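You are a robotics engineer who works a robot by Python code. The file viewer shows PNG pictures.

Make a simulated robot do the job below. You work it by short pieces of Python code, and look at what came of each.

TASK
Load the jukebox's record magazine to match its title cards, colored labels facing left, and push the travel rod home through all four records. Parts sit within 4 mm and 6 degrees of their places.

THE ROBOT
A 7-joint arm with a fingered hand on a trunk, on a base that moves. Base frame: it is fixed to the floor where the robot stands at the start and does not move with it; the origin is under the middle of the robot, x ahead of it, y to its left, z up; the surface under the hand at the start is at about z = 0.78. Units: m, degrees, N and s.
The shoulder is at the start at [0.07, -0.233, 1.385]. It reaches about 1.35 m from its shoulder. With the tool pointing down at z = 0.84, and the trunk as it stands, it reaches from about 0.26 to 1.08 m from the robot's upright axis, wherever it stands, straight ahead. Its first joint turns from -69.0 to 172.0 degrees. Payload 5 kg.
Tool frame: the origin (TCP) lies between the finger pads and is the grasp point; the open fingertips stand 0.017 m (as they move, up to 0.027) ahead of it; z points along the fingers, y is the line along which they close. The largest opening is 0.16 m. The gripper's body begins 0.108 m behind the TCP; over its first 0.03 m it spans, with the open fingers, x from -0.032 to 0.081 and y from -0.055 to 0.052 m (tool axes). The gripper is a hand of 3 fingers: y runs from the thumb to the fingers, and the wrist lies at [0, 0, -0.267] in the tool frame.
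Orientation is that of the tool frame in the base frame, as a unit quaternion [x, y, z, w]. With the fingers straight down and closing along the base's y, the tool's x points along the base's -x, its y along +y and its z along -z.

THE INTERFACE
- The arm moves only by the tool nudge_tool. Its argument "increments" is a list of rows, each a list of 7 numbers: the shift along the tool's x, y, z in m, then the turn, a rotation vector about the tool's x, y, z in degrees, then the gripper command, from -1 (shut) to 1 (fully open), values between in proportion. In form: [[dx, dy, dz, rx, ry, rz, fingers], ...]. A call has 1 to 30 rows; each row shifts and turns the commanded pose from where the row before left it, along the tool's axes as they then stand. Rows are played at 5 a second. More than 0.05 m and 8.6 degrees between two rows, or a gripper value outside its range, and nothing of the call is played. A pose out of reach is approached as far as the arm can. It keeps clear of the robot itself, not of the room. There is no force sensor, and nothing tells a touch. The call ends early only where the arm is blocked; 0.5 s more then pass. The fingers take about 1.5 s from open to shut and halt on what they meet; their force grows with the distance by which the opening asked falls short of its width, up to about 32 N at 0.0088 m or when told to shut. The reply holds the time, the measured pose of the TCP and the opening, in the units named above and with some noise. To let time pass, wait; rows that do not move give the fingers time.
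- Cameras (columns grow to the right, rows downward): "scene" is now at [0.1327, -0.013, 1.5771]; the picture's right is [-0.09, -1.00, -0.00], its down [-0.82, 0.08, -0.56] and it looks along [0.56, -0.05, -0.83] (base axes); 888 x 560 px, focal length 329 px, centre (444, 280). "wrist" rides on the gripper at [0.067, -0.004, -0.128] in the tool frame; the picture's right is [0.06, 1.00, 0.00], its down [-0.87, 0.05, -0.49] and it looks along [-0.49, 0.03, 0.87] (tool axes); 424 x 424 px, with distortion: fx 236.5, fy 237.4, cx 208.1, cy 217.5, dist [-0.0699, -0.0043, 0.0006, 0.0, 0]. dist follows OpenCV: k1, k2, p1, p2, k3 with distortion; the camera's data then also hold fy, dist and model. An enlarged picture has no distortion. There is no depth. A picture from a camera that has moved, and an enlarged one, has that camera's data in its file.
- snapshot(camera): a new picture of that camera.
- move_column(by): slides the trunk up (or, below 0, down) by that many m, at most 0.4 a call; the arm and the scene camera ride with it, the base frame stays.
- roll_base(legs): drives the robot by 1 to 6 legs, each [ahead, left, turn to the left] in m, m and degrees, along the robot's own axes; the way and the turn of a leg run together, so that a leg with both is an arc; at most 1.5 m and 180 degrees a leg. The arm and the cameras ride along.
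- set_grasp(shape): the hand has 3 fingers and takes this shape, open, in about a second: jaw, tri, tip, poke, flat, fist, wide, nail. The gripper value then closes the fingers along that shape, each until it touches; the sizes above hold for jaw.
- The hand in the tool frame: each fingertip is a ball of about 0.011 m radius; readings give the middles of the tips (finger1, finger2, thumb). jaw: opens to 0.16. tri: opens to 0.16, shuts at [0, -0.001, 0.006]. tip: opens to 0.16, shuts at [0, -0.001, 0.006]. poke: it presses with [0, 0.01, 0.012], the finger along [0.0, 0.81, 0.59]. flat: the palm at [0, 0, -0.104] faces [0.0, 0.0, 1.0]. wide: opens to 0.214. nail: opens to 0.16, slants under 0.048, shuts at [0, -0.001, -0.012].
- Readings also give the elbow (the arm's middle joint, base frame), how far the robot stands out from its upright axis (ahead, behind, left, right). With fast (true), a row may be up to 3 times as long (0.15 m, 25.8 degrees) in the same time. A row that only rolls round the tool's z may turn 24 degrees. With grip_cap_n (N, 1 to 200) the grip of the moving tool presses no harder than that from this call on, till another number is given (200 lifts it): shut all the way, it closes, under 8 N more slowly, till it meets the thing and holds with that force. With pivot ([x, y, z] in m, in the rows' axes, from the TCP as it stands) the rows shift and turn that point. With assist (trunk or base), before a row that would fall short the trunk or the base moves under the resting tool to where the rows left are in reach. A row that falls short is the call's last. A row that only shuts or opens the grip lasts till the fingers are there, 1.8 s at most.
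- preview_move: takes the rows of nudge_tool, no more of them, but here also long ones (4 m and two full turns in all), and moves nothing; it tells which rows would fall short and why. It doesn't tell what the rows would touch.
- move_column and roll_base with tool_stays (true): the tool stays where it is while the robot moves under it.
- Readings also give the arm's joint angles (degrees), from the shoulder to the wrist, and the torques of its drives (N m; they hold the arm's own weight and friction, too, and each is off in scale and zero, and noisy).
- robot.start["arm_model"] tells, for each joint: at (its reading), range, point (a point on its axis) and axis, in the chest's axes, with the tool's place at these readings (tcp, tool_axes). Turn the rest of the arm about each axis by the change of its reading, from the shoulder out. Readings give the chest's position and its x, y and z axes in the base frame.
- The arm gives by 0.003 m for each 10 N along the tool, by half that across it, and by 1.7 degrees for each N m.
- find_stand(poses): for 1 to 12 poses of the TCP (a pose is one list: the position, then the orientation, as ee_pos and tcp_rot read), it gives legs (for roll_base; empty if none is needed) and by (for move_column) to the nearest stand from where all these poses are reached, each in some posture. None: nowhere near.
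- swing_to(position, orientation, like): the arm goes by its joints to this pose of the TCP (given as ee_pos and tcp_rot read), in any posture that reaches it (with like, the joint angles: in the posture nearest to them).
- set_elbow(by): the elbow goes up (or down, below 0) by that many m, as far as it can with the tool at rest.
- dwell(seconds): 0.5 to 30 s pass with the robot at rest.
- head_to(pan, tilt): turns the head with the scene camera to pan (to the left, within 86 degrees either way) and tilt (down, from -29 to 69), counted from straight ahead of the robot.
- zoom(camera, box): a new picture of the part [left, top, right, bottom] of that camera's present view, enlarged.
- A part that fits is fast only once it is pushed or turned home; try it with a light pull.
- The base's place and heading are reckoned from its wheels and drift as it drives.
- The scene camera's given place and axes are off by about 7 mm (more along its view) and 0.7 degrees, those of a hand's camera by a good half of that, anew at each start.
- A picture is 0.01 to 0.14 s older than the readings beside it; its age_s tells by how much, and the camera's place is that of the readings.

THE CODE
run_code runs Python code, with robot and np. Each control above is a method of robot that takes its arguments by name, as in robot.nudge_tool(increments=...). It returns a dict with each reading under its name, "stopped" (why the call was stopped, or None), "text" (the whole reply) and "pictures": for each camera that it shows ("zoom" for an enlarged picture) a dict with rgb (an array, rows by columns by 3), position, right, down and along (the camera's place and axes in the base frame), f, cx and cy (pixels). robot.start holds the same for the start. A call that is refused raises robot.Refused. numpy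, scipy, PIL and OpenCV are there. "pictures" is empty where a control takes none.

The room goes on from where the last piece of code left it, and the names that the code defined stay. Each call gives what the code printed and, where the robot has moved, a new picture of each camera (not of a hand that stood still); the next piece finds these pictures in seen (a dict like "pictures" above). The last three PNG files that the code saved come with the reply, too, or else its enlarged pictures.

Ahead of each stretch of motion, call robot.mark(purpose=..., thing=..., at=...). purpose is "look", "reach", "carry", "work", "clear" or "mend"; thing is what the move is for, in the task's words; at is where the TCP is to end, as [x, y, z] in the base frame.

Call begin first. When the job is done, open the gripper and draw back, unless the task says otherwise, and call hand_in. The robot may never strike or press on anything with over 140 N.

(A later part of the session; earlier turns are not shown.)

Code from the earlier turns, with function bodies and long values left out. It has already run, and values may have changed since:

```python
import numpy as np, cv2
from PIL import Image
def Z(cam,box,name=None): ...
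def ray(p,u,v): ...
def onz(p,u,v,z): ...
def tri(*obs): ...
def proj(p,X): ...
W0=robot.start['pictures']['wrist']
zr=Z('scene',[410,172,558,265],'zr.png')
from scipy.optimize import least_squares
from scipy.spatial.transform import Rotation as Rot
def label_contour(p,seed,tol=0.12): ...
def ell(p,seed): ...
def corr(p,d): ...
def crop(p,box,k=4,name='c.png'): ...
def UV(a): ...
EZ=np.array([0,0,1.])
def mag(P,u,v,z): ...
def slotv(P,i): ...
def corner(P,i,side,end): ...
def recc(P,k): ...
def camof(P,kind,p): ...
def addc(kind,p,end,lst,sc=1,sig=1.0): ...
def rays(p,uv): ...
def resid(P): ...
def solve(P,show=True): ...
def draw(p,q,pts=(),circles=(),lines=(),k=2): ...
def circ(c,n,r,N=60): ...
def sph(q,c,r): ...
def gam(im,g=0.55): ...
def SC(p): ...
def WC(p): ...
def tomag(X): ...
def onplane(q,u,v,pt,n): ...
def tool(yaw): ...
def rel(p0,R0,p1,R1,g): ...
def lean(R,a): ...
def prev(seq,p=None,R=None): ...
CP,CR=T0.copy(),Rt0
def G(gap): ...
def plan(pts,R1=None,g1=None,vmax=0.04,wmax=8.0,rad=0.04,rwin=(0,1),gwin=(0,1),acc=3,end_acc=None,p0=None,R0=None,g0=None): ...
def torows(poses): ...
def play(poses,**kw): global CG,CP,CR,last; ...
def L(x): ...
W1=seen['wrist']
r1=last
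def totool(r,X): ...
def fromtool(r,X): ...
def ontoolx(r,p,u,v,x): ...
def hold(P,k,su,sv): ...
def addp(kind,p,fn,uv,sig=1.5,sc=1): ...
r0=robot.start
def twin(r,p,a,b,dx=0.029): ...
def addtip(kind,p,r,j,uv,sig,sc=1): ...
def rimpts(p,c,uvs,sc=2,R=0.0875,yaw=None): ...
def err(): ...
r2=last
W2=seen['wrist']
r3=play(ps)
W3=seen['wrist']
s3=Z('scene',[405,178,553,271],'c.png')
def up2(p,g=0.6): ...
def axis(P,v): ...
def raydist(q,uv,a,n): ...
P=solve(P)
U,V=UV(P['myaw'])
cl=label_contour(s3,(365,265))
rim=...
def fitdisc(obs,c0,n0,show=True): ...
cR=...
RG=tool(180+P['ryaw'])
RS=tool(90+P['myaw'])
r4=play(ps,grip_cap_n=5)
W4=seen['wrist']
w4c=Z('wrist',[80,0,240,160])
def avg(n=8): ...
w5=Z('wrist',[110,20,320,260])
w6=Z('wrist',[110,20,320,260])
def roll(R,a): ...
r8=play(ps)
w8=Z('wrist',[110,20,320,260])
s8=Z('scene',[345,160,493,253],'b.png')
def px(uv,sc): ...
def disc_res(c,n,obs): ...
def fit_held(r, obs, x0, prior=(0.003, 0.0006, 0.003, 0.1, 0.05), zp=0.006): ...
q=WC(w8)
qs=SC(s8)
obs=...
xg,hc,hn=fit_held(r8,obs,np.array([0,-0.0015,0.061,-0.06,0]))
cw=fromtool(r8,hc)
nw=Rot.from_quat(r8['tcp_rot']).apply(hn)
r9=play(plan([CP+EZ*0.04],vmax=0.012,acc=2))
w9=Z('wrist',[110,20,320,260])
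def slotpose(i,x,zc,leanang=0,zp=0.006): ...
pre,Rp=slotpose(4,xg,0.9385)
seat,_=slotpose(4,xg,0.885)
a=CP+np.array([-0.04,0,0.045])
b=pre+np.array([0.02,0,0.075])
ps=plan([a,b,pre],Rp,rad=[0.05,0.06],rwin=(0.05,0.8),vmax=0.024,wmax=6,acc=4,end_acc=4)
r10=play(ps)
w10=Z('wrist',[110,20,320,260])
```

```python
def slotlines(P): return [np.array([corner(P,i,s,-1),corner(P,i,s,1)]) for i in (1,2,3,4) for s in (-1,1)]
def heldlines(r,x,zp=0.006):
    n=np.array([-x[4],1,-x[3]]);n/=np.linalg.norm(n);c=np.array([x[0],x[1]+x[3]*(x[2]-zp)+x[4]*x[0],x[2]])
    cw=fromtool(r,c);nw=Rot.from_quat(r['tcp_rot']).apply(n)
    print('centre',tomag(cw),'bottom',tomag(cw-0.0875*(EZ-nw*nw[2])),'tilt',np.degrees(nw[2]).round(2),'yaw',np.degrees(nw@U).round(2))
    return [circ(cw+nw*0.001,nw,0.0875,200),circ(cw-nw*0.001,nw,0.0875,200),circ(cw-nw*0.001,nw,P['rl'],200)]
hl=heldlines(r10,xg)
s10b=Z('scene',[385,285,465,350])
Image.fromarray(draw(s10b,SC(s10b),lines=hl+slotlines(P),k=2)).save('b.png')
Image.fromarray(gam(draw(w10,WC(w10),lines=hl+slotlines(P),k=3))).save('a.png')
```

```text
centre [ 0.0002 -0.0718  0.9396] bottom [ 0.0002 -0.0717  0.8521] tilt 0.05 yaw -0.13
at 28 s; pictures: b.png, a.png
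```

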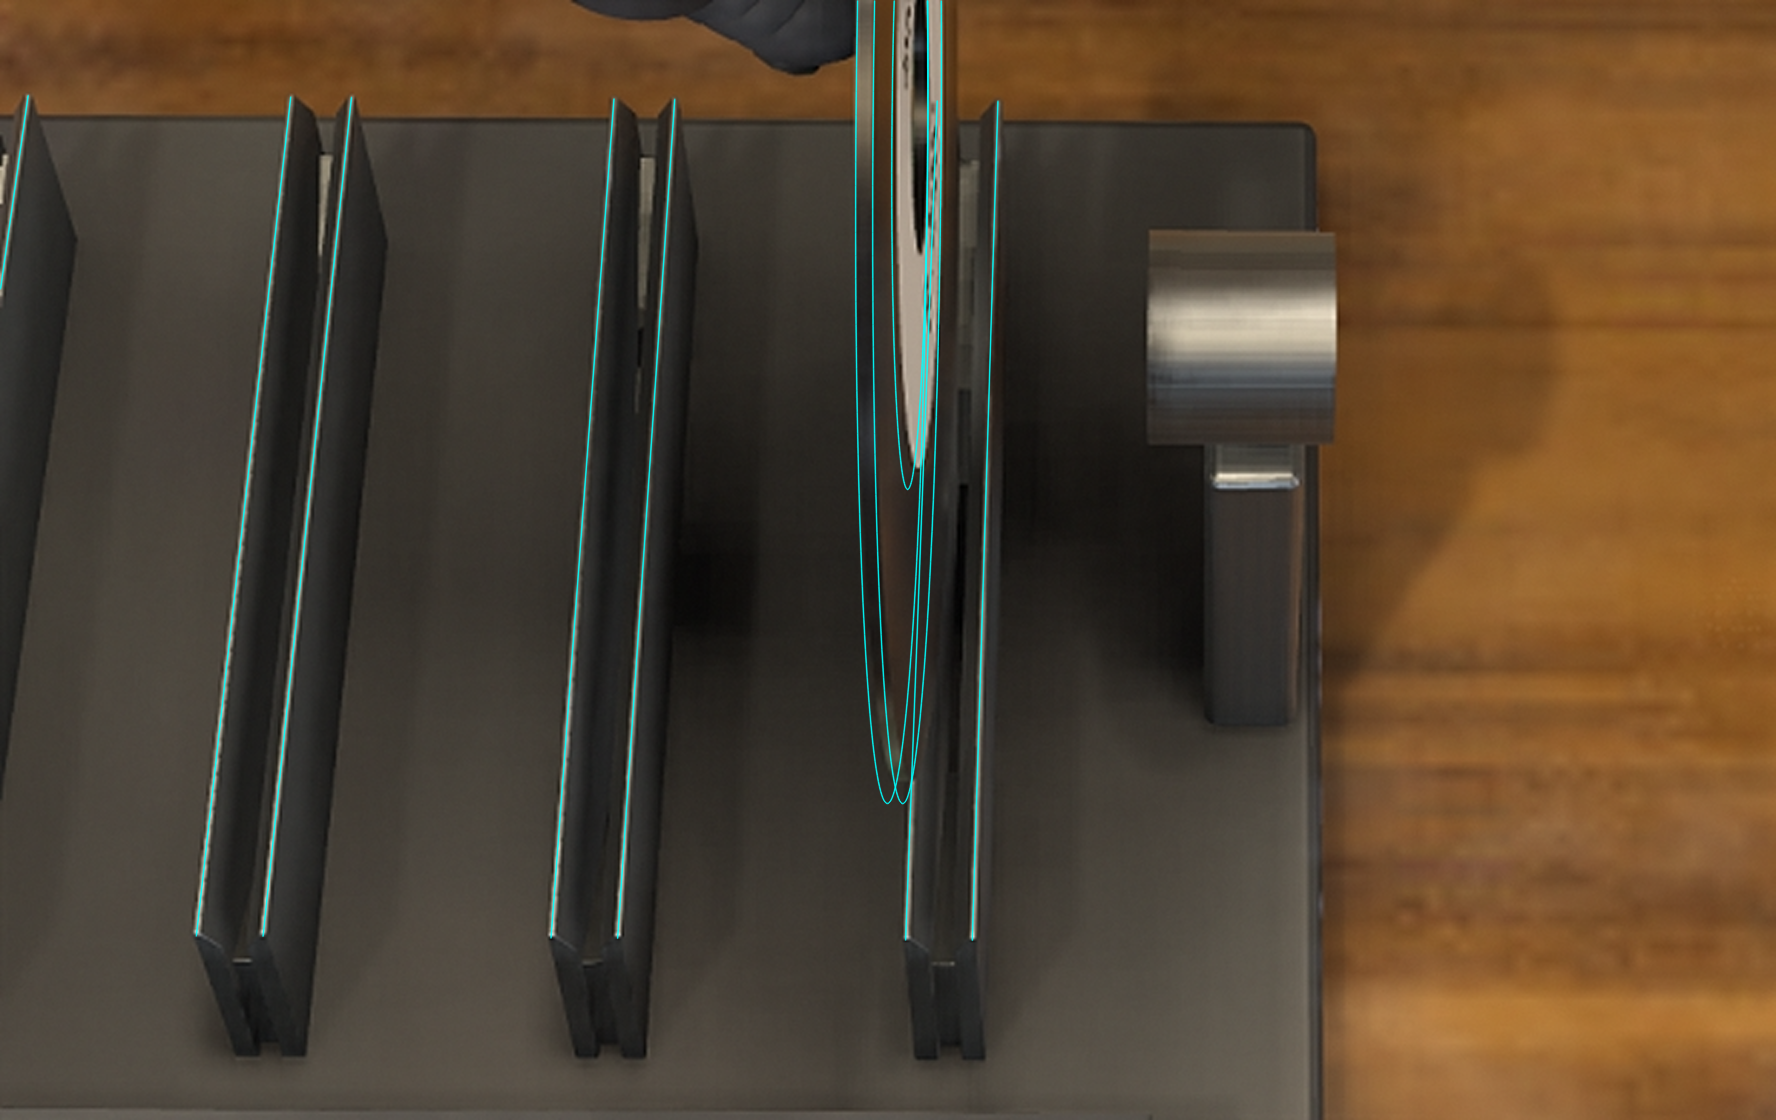

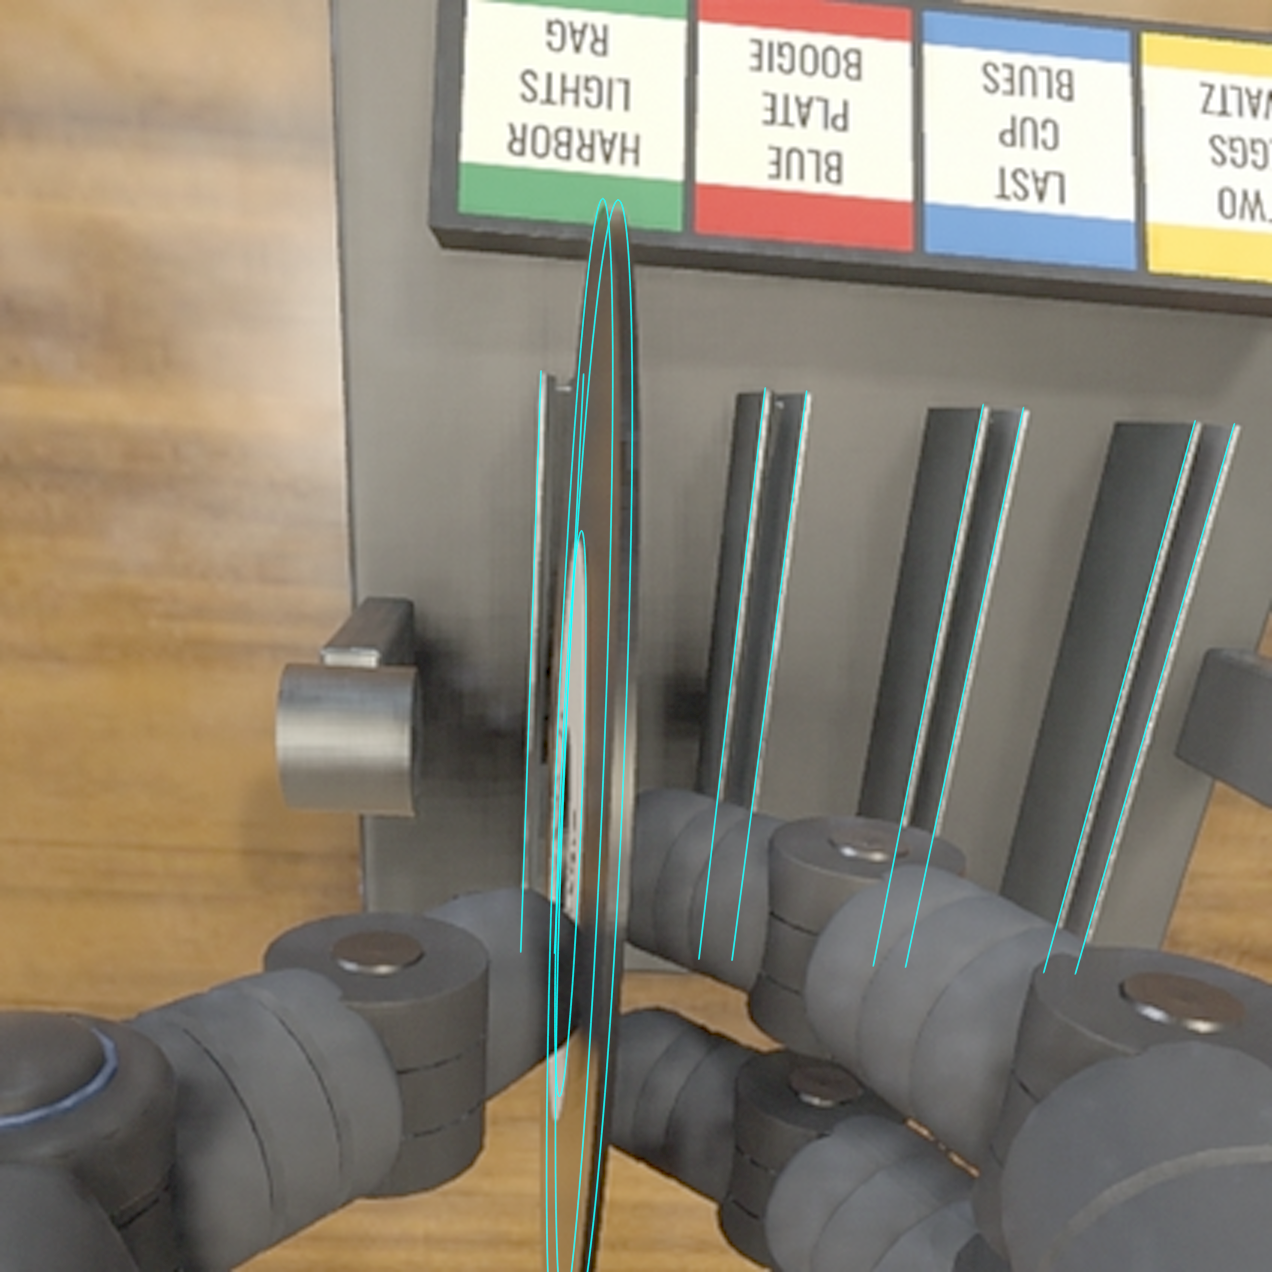

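```python
Image.fromarray(up2(s10b,0.55)[:, 600:1300]).save('b.png')
Image.fromarray(gam(cv2.resize(w10['rgb'][:,150:260],None,fx=4,fy=3,interpolation=cv2.INTER_CUBIC))).save('a.png')
def camtool(p,r):
    Rr=Rot.from_quat(r['tcp_rot']).inv();return Rr.apply(p['position']-np.array(r['ee_pos'])),Rr.apply(p['right']),Rr.apply(p['along'])
for p,r in [(W0,r0),(W1,r1),(W3,r3),(w8,r8),(w9,r9),(w10,r10)]: print(camtool(p,r))
```

```text
(array([ 0.0661, -0.0046, -0.1274]), array([ 0.0603,  0.9982, -0.0008]), array([-0.4901,  0.0303,  0.8712]))
(array([ 0.0686, -0.0029, -0.1276]), array([0.0626, 0.998 , 0.0008]), array([-0.4905,  0.0301,  0.8709]))
(array([ 0.066 , -0.0052, -0.1276]), array([ 0.0646,  0.9978, -0.003 ]), array([-0.4894,  0.0342,  0.8714]))
(array([ 0.0677, -0.0057, -0.1283]), array([ 0.0615,  0.9981, -0.0002]), array([-0.4907,  0.0304,  0.8708]))
(array([ 0.0685, -0.0041, -0.1293]), array([ 0.0658,  0.9978, -0.0013]), array([-0.4888,  0.0334,  0.8717]))
(array([ 0.0665, -0.0055, -0.1289]), array([ 0.0599,  0.9983, -0.0024]), array([-0.49  ,  0.0315,  0.8711]))
at 28 s; pictures: b.png, a.png
```

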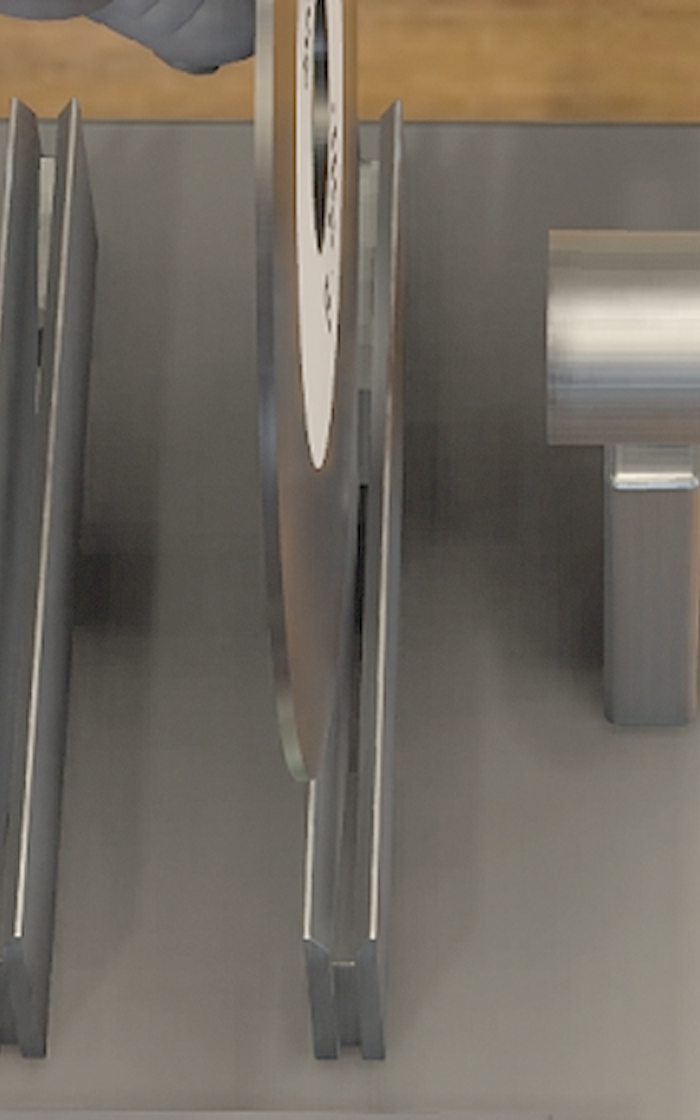

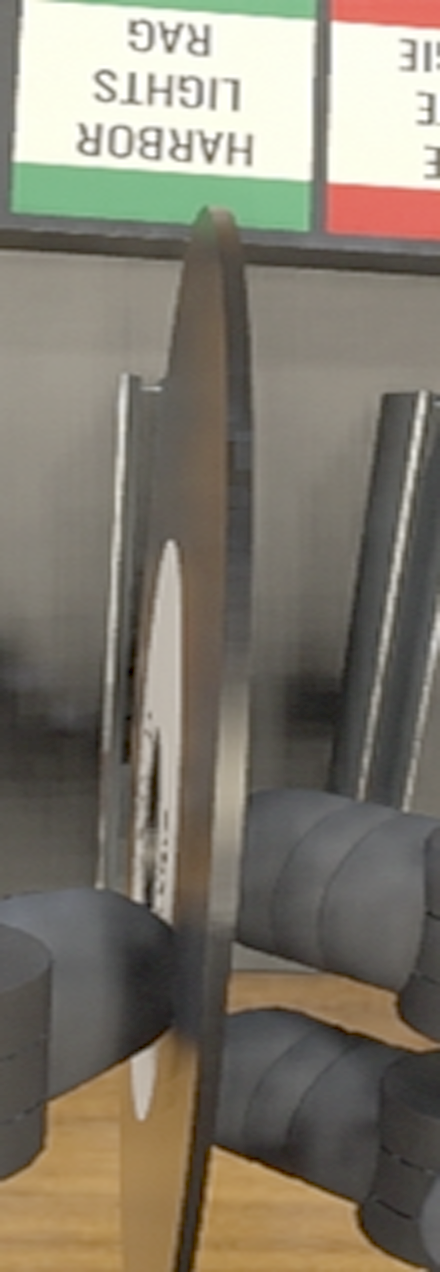

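```python
ct=[camtool(p,r) for p,r in [(W0,r0),(W1,r1),(W2,r2),(W3,r3),(W4,r4),(w8,r8),(w9,r9),(w10,r10)]]
MP=np.array([0.067,-0.0043,-0.128]);mr=np.mean([c[1] for c in ct],0);ma=np.mean([c[2] for c in ct],0);print(np.mean([c[0] for c in ct],0),mr,ma)
def orth(M): U_,_,Vt=np.linalg.svd(M);return U_@Vt
MR=orth(np.stack([mr,np.cross(ma,mr),ma],1))
def hand(p):
    Rc=orth(np.stack([p['right'],p['down'],p['along']],1));R=Rc@MR.T
    return dict(ee_pos=np.array(p['position'])-R@MP,tcp_rot=Rot.from_matrix(R).as_quat())
h10=hand(w10);print('err',(h10['ee_pos']-CP)*1e3,np.degrees((Rot.from_quat(h10['tcp_rot'])*CR.inv()).as_rotvec()))
for p in (w5,w6,w8,w9): print(hand(p)['ee_pos'])
def wx(l): return np.array([((x+.5)/4-.5+150,(y+.5)/3-.5) for x,y in l])
def sx(l): return px([(x+600,y) for x,y in l],2)
q=WC(w10);qs=SC(s10b)
obs=[(q,wx([(203,209),(183,270),(167,370),(123,1150),(121,1260)]),0.0875,-0.001,0.7),(q,wx([(243,260),(252,400),(251,600),(245,790),(228,1000),(212,1160),(196,1260)]),0.0875,0.001,0.7),
     (q,wx([(172,540),(142,1120),(183,700)]),P['rl'],-0.001,0.7),
     (qs,sx([(255,100),(255,300),(263,520),(277,720),(297,781)]),0.0875,0.001,1.5),(qs,sx([(357,30),(358,120)]),0.0875,-0.001,1.5),(qs,sx([(318,468),(295,120),(343,120)]),P['rl'],-0.001,1.5)]
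xg,hc,hn=fit_held(h10,obs,np.array([0,-0.002,0.062,-0.05,0]),prior=(0.003,0.002,0.003,0.1,0.05))
hl=heldlines(h10,xg)
Image.fromarray(draw(s10b,SC(s10b),lines=hl,k=2)[:,600:1300]).save('b.png')
```

```text
[ 0.0669 -0.0048 -0.128 ] [ 0.0628  0.998  -0.001 ] [-0.4901  0.0318  0.8711]
err [0.8739 1.8143 1.9527] [ 0.1253  0.0214 -0.0397]
[0.8134 0.0024 0.9442]
[0.8128 0.0022 0.9693]
[0.8155 0.0016 0.9883]
[0.8117 0.0018 1.0296]
rms 1.13 x [ 0.0003 -0.0022  0.0606 -0.0681  0.0002] tilt [-3.9044  0.0106] sd [0.0003 0.0001 0.001  0.0019 0.002 ]
centre [ 0.0016 -0.0726  0.9434] bottom [ 0.0016 -0.0741  0.8559] tilt -0.95 yaw 0.16
at 28 s; pictures: b.png
```

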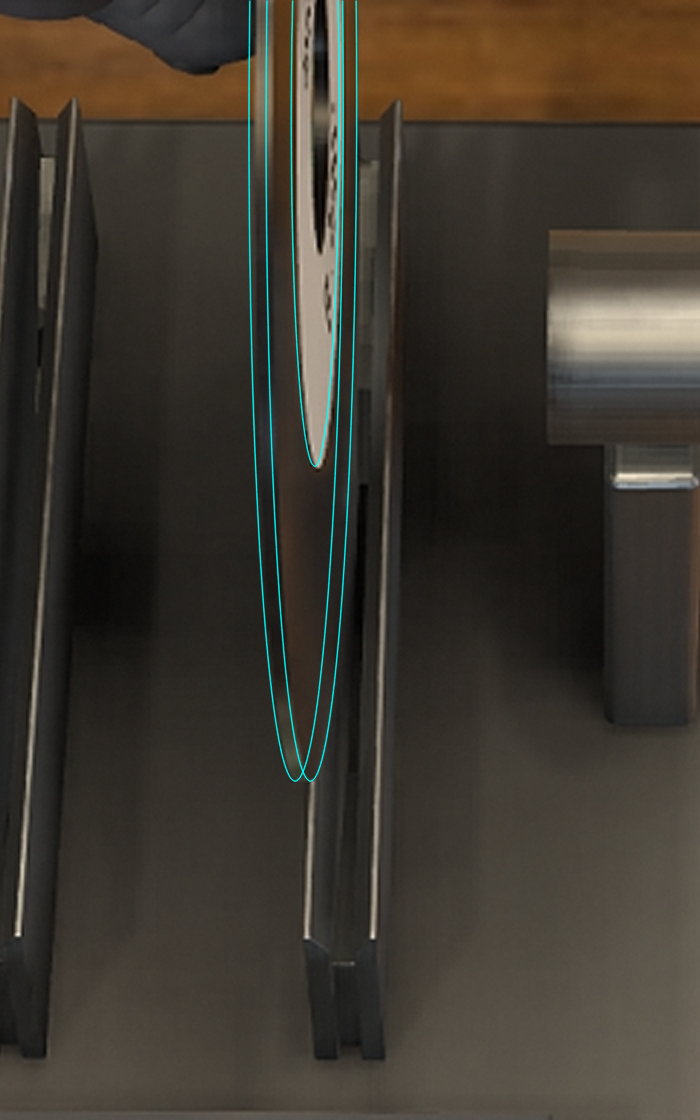

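```python
t=CP-V*0.002-U*0.001
ps=plan([t-EZ*0.02,t-EZ*0.056],vmax=0.012,acc=2,end_acc=2.5)
r11=play(ps)
w11=Z('wrist',[110,20,320,260]);s11=Z('scene',[355,260,503,353],'b.png')
Image.fromarray(np.hstack([up2(w10),up2(w11)])).save('a.png')
h11=hand(w11);heldlines(h11,xg);
```

```text
n 7 t 29.5 pos [0.5318, -0.0103, 0.9472] err mm [-0.3995  1.2747  0.9052] rot err [0.0525 0.1302 0.0185] gap 0.0001 
 tips [[0.0154, 0.0086, 0.006], [-0.0146, 0.0079, 0.0074], [-0.0002, -0.0118, 0.0052]] 
 q [99.9, 22.4, -113.1, 128.1, -66.6, -5.4, 108.3] tau [49.47, -0.45, 16.98, 0.08, 0.03, 0.03, -0.01] chest [0.0064, -0.0043, 1.3865]
centre [-0.001  -0.076   0.8873] bottom [-0.001  -0.0777  0.7998] tilt -1.13 yaw 0.15
at 30 s; pictures: scene, wrist, b.png, a.png
```

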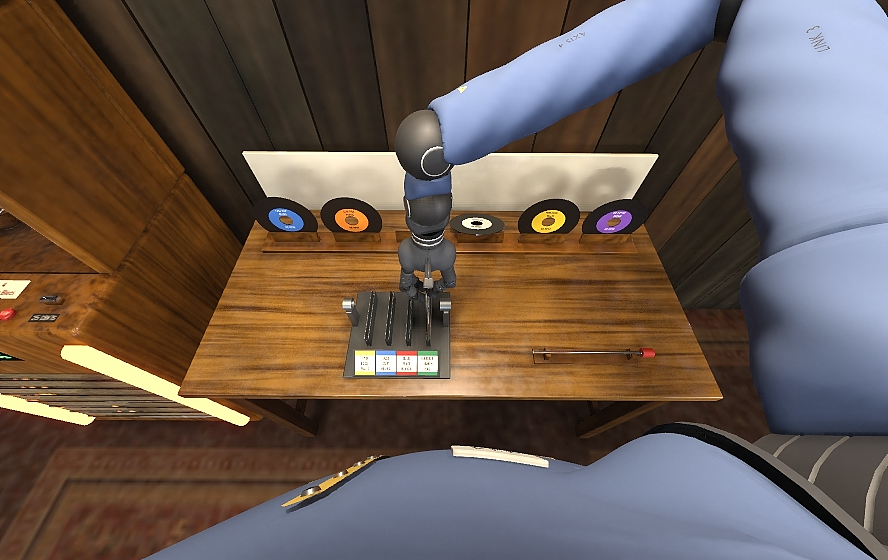

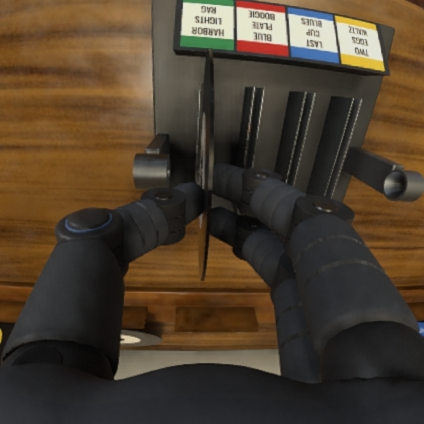

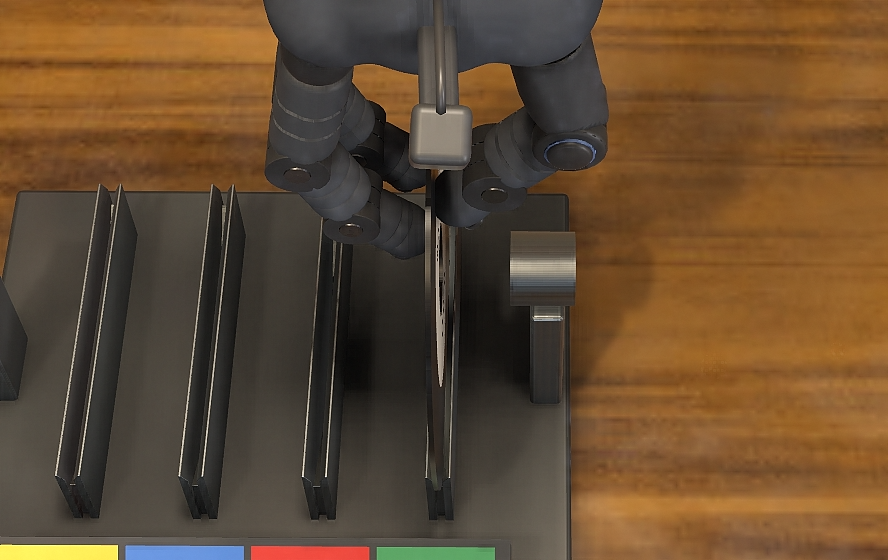

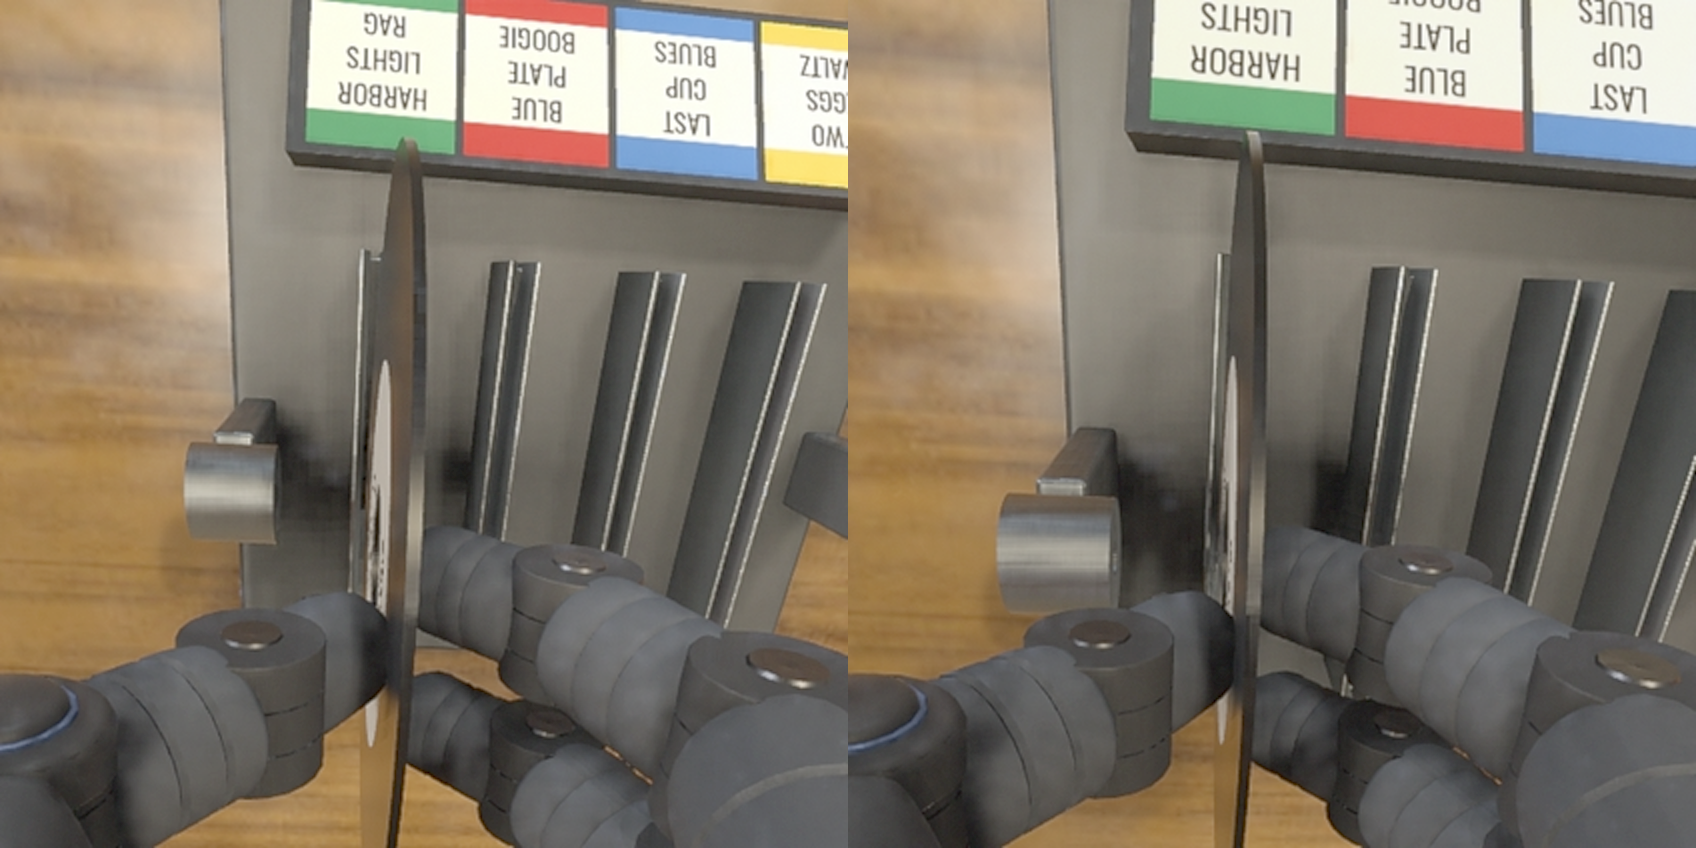

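```python
print('knuckles',[totool(h11,onplane(SC(s11),*uv,fromtool(h11,[x,0,0]),Rot.from_quat(h11['tcp_rot']).apply([1,0,0]))) for uv,x in [((349,229),.027),((296,173),.028),((493,195),.013),((569,153),.016)]])
obsR=[(SC(s3),cl[::12],P['rl'],0.0005),(SC(s3),rim,0.0875,0.001),
 (WC(w4c),px([(58,0),(120,120),(200,222),(290,290),(400,318),(520,296),(640,213),(725,115),(790,0)],2),0.0875,0.0007),
 (WC(w4c),px([(278,0),(325,31),(378,41),(435,29),(480,0)],2),P['rl'],0.0007),
 (WC(w9),px([(1003-848,0),(1056-848,16),(1106-848,0)],2),P['rl'],0.0007),
 (WC(w9),px([(870-848,0),(1060-848,160),(1272-848,0)],2),0.0875,0.001)]
cR,nR=fitdisc(obsR,cR,((0.4,0),np.eye(3)))
C_=circ(cR,nR,0.0875,721);print(tomag(cR),nR@U,nR@V,np.degrees(np.arccos(nR[2])),'lowest',tomag(C_[C_[:,2].argmin()]),'highest',tomag(C_[C_[:,2].argmax()]))
print('holder',tomag(hold(P,'r',-1,1)),tomag(hold(P,'r',1,1)))
print('rack front',tomag(onz(SC(zr),400,473,0.792)),'board foot',tomag(onz(SC(zr),240,231,0.78)),tomag(onz(WC(w4c),0,225/2,0.78)),tomag(onz(WC(w4c),119/2,847/2,0.78)))
def sloped(s): return roll(tool(180+P['ryaw']),90-s)
print(sloped(35).apply([0,0,1])@U,sloped(35).apply([0,0,1])[2],sloped(35).apply([0,1,0]))
vR=tomag(cR)[1]
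def tcp_for_ball(u,z,R,gap): return mag(P,u,vR,z)-R.apply([0,0.011+gap/2,0.006])
R35=sloped(35)
print(prev([(CP+EZ*0.07,CR),(tcp_for_ball(0.225,0.85,R35,0.03),R35),(tcp_for_ball(0.262,0.831,R35,0.03),R35),(tcp_for_ball(0.303,0.862,sloped(46),0.03),sloped(46)),(mag(P,0.3,vR,1.04),RG),(mag(P,0,-0.025,1.07),RS)]))
```

```text
knuckles [array([ 0.027 ,  0.0276, -0.0131]), array([ 0.028 ,  0.0449, -0.0516]), array([ 0.013 , -0.0244, -0.0173]), array([ 0.016 , -0.05  , -0.0518])]
rms 1.2710174835354118 sd [0.0003 0.0001 0.0003 0.0012 0.002 ]
[ 0.3384 -0.2161  0.8137] 0.4096409687034606 0.0035177758934189594 24.18323166577658 lowest [ 0.4182 -0.2151  0.7779] highest [ 0.2585 -0.2171  0.8496]
holder [ 0.2759 -0.1549  0.8345] [ 0.2855 -0.1549  0.8345]
rack front [ 0.2424 -0.2138  0.792 ] board foot [ 0.4277 -0.1333  0.78  ] [ 0.4322 -0.1428  0.78  ] [ 0.432  -0.0074  0.78  ]
0.8191520400810359 -0.5735764363510462 [-0.571   0.0541 -0.8192]
every row is in reach
at 30 s; pictures: scene, wrist
```

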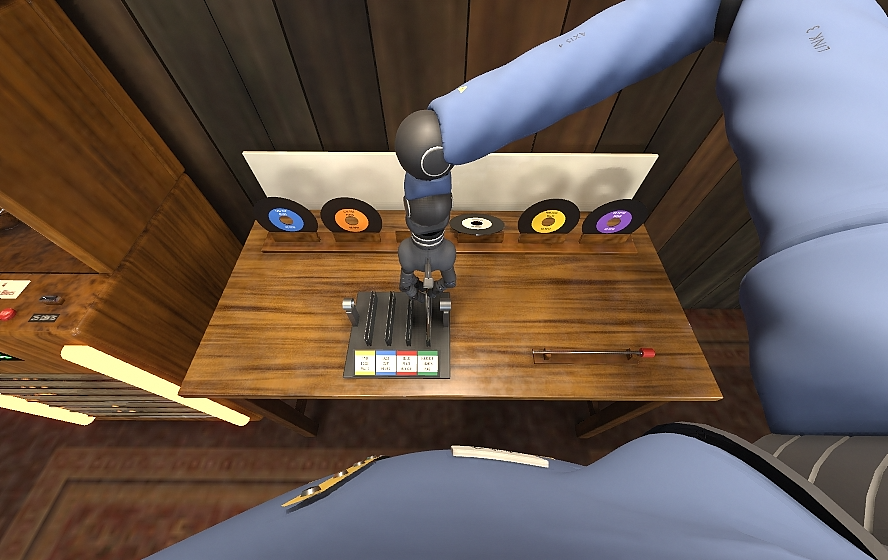

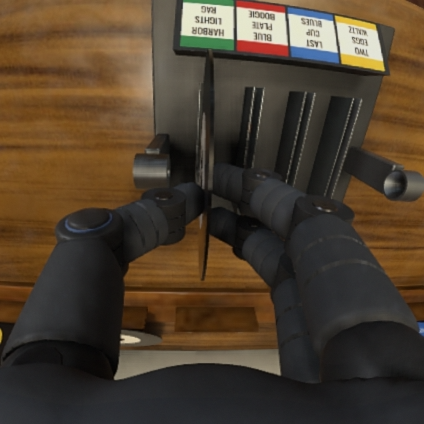

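```python
def handmodel(gap):
    S=[]
    gs=[0,0.05,0.16]
    f=lambda a:np.array([np.interp(gap,gs,[x[j] for x in a]) for j in range(2)])
    ft_=f([(0.009,0.007),(0.035,0.006),(0.09,0.007)]);fd=f([(0.0276,-0.013),(0.05,-0.013),(0.084,-0.015)]);fm=f([(0.045,-0.052),(0.061,-0.05),(0.07,-0.054)]);fb=np.array([0.036,-0.103])
    tt=f([(-0.012,0.005),(-0.037,0.005),(-0.092,0.005)]);td=f([(-0.0244,-0.017),(-0.045,-0.015),(-0.087,-0.015)]);tm=f([(-0.05,-0.052),(-0.064,-0.05),(-0.07,-0.053)]);tb=np.array([-0.036,-0.11])
    for x,ch,rs in [(0.015,(ft_,fd,fm,fb),(0.011,0.012,0.014,0.014)),(-0.015,(ft_,fd,fm,fb),(0.011,0.012,0.014,0.014)),(0,(tt,td,tm,tb),(0.011,0.012,0.016,0.018))]:
        for k in range(3):
            for t in np.linspace(0,1,6):
                p=ch[k]*(1-t)+ch[k+1]*t;S.append([x,p[0],p[1],rs[k]*(1-t)+rs[k+1]*t if k!=1 or t>0.95 else 0.012])
    for y in (-0.022,0.022):
        for z in (-0.135,-0.16): S.append([0,y,z,0.036])
    for z in (-0.19,-0.23,-0.267,-0.3): S.append([0,0,z,0.05])
    S.append([0.067,-0.004,-0.128,0.022])
    return np.array(S)
def disc_dist(X,c,n):
    D=X-c;h=D@n;rr=np.linalg.norm(D-h[:,None]*n,axis=1);return np.hypot(np.maximum(abs(h)-0.001,0),np.maximum(rr-0.0875,0))
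def clearance(ps,discs):
    out=[]
    for p,R,g in ps:
        S=handmodel((g+1)*0.08);X=p+R.apply(S[:,:3]);out.append([(disc_dist(X,c,n)-S[:,3]).min() for c,n in discs]+[(X[:,2]-S[:,3]).min()])
    return np.array(out)
def inslot(i): return (mag(P,0,slotv(P,i),P['az']),V)
def inrack(k): return (recc(P,k),U)
vR=tomag(cR)[1]
pre=tcp_for_ball(0.228,0.84,R35,0.03)
robot.mark(purpose='clear',thing='green record (Harbor Lights Rag)',at=L(CP+EZ*0.06))
rel_=[(CP,CR,G(0.02))]
pa=CP+EZ*0.075;pb=mag(P,0.14,vR,1.01)
ps=plan([pa,pb,pre],R35,G(0.03),rad=[0.04,0.08],rwin=(0.1,0.92),gwin=(0.1,0.4),g0=G(0.02),acc=2.5,end_acc=4)
print(len(ps),robot.preview_move(increments=torows(rel_+ps))['text'])
print(clearance(ps,[inslot(4),(cR,nR),inrack('y')]))
```

```text
18 every row is in reach
fingertips at the last pose, as now bent (base frame): [[0.754, -0.19, 0.856], [0.758, -0.16, 0.855], [0.766, -0.176, 0.873]]
[[0.0085 0.2859 0.339  0.9403]
 [0.0093 0.2962 0.3463 0.9671]
 [0.0252 0.2957 0.3407 0.9974]
 [0.0284 0.2738 0.3158 0.9981]
 [0.0379 0.2542 0.2909 0.9944]
 [0.0474 0.2378 0.2673 0.9908]
 [0.0593 0.224  0.2461 0.9874]
 [0.071  0.2112 0.2262 0.9833]
 [0.0757 0.1978 0.2067 0.9768]
 [0.0797 0.1814 0.1875 0.9676]
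 [0.0853 0.161  0.1689 0.9552]
 [0.0919 0.1384 0.1517 0.9396]
 [0.099  0.1137 0.1366 0.9206]
 [0.102  0.0864 0.1241 0.8966]
 [0.098  0.0562 0.1133 0.8687]
 [0.0959 0.0337 0.1049 0.8462]
 [0.0944 0.0227 0.1021 0.8323]
 [0.094  0.0198 0.1014 0.8266]]
at 30 s; pictures: scene, wrist
```

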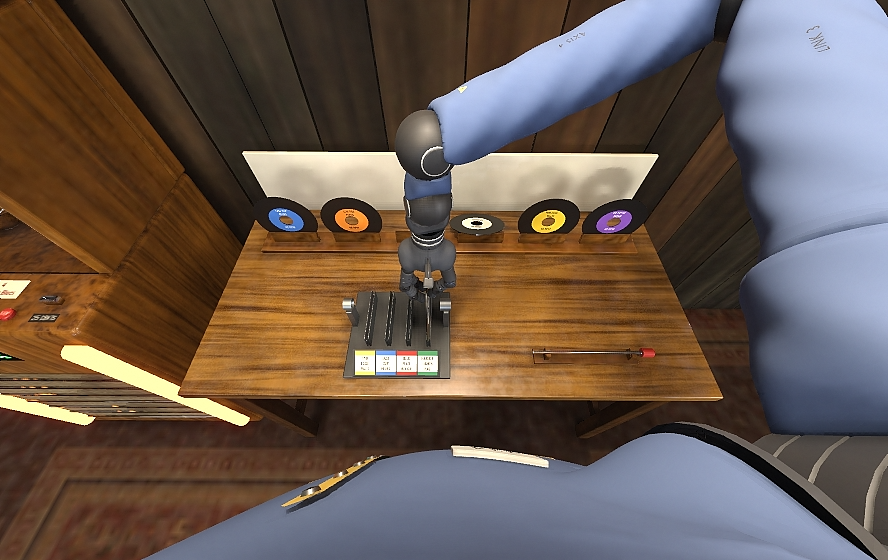

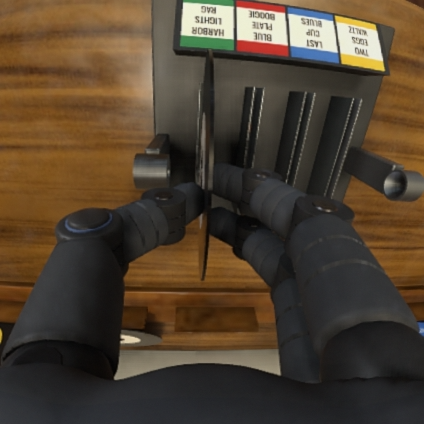

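```python
play(rel_+ps[:3])
robot.mark(purpose='mend',thing='fallen red record (Blue Plate Boogie)',at=L(tcp_for_ball(0.303,0.862,sloped(46),0.03)))
r12=play(ps[3:])
w12=Z('wrist',[90,60,330,300]);s12=Z('scene',[355,260,503,353],'b.png')
Image.fromarray(gam(draw(w12,WC(w12),lines=[circ(cR,nR,0.0875,200),np.array([hold(P,'r',-1,-1),hold(P,'r',-1,1),hold(P,'r',1,1),hold(P,'r',1,-1),hold(P,'r',-1,-1)])],k=3))).save('a.png')
```

```text
n 4 t 31.6 pos [0.5442, -0.0234, 1.019] err mm [0.9351 1.8109 3.2798] rot err [0.0805 0.1134 0.1041] gap 0.0199 
 tips [[0.015, 0.0203, 0.0071], [-0.0148, 0.0211, 0.0071], [-0.0002, -0.023, 0.004]] 
 q [106.8, 22.5, -110.6, 130.2, -70.4, 0.4, 105.5] tau [46.56, 1.08, 17.14, -1.69, -0.26, 0.12, -0.02] chest [0.0038, -0.0032, 1.3862]
n 15 t 35.7 pos [0.7556, -0.1732, 0.8665] err mm [0.1813 2.4612 1.7606] rot err [ 0.1162 -0.2769 -0.2789] gap 0.0263 
 tips [[0.0147, 0.0248, 0.0069], [-0.0148, 0.0247, 0.0067], [0.0, -0.0264, 0.0048]] 
 q [95.9, 23.6, -140.9, 119.8, -49.3, -72.2, 6.6] tau [51.14, 1.15, 13.85, 2.42, -0.41, -1.48, 0.05] chest [0.0044, -0.004, 1.3919]
at 36 s; pictures: scene, wrist, b.png, a.png
```

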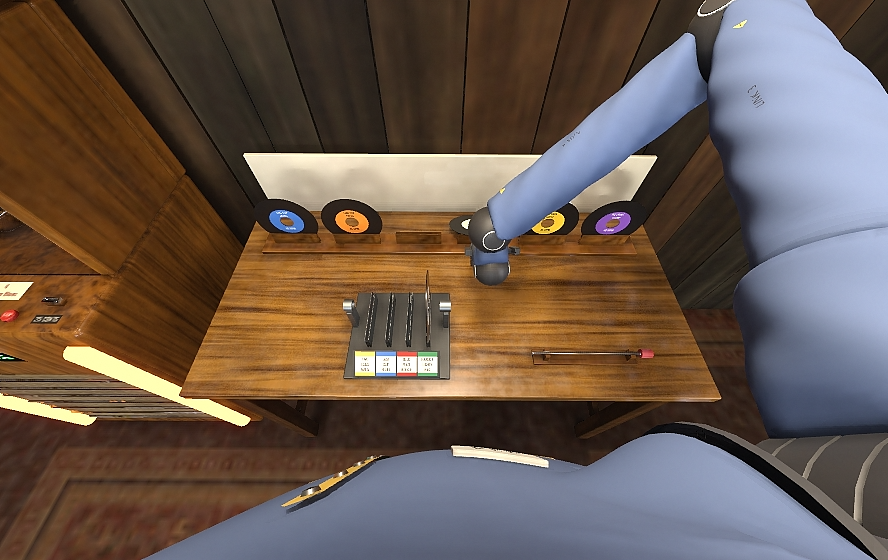

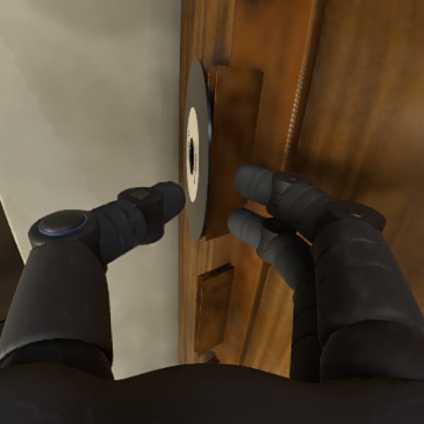

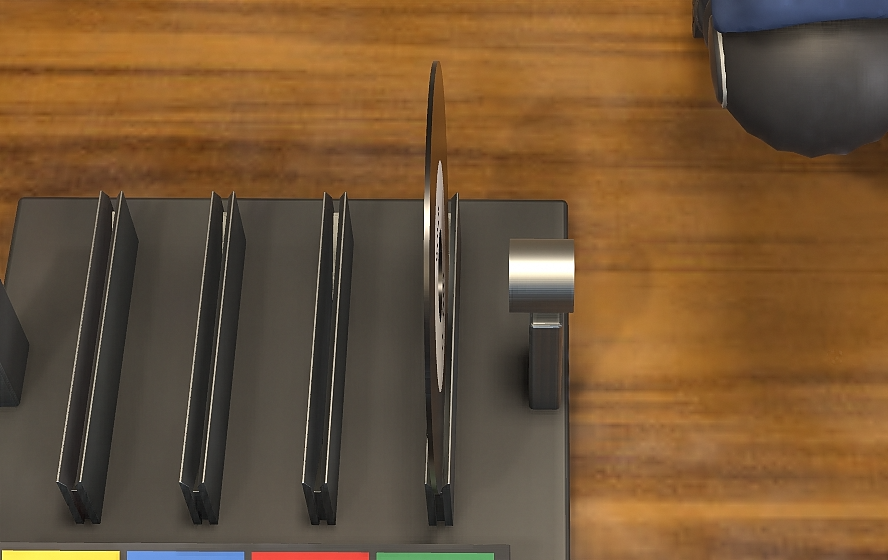

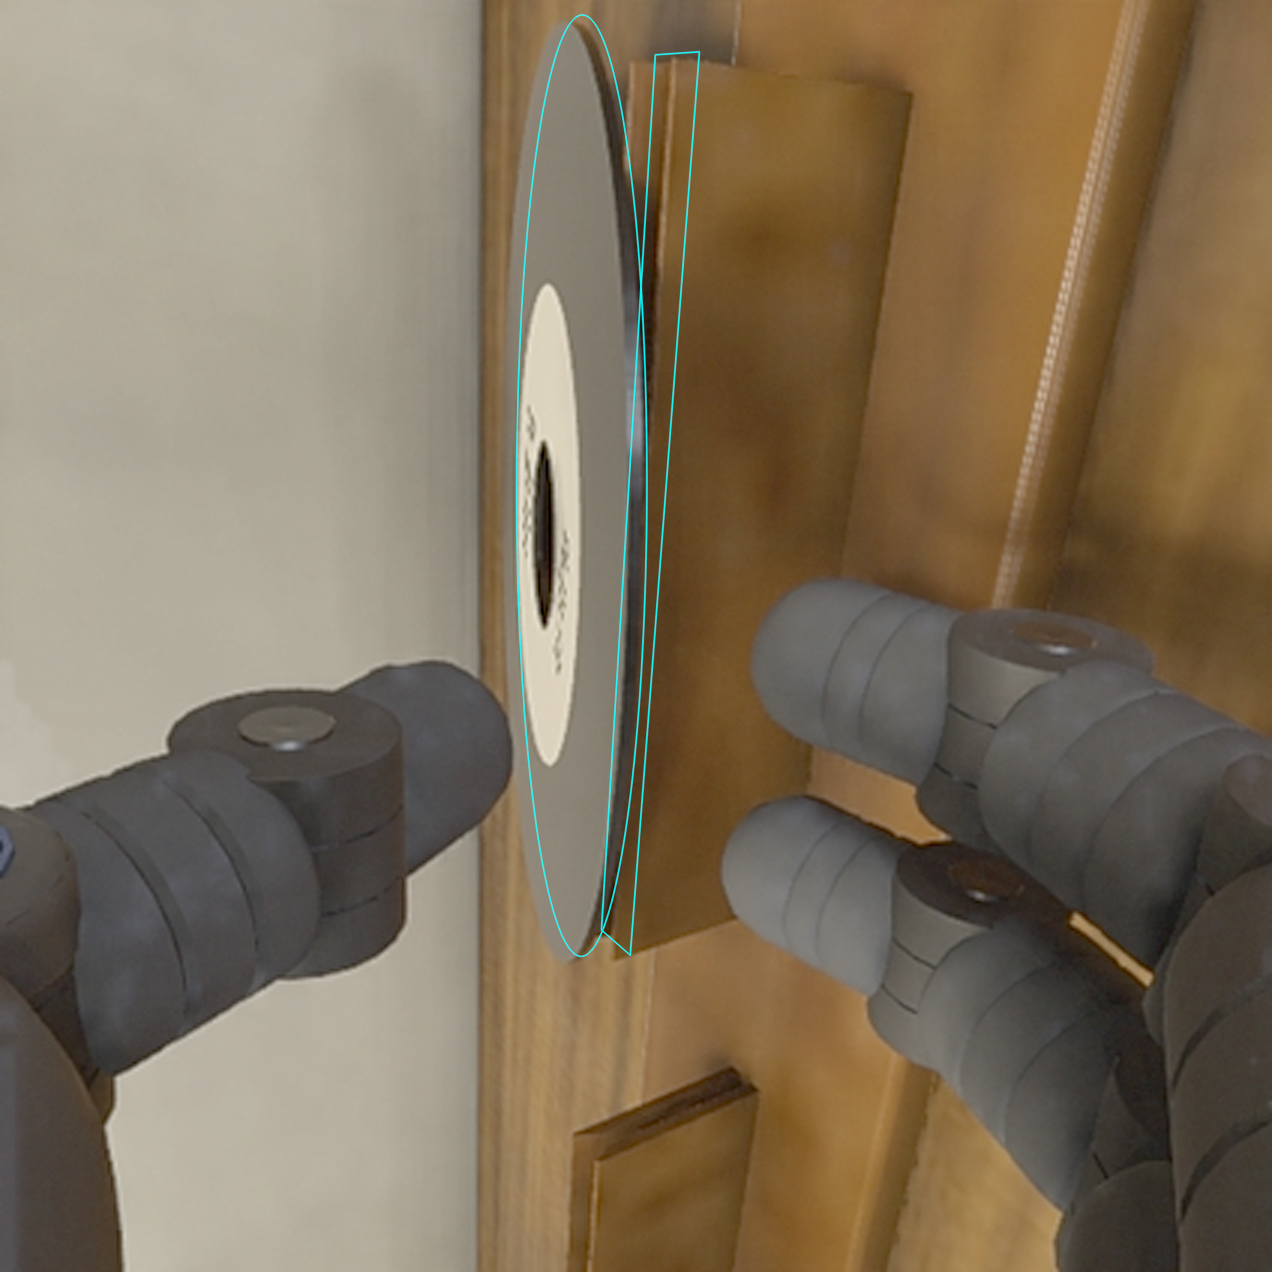

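```python
Image.fromarray(gam(cv2.resize(w12['rgb'][:,130:330],None,fx=3,fy=3,interpolation=cv2.INTER_CUBIC))).save('a.png')
w12a=Z('wrist',[185,45,275,135]);w12b=Z('wrist',[170,215,260,305])
Image.fromarray(np.hstack([up2(w12a,0.5),up2(w12b,0.5)])).save('b.png')
```

```text
at 36 s; pictures: a.png, b.png
```

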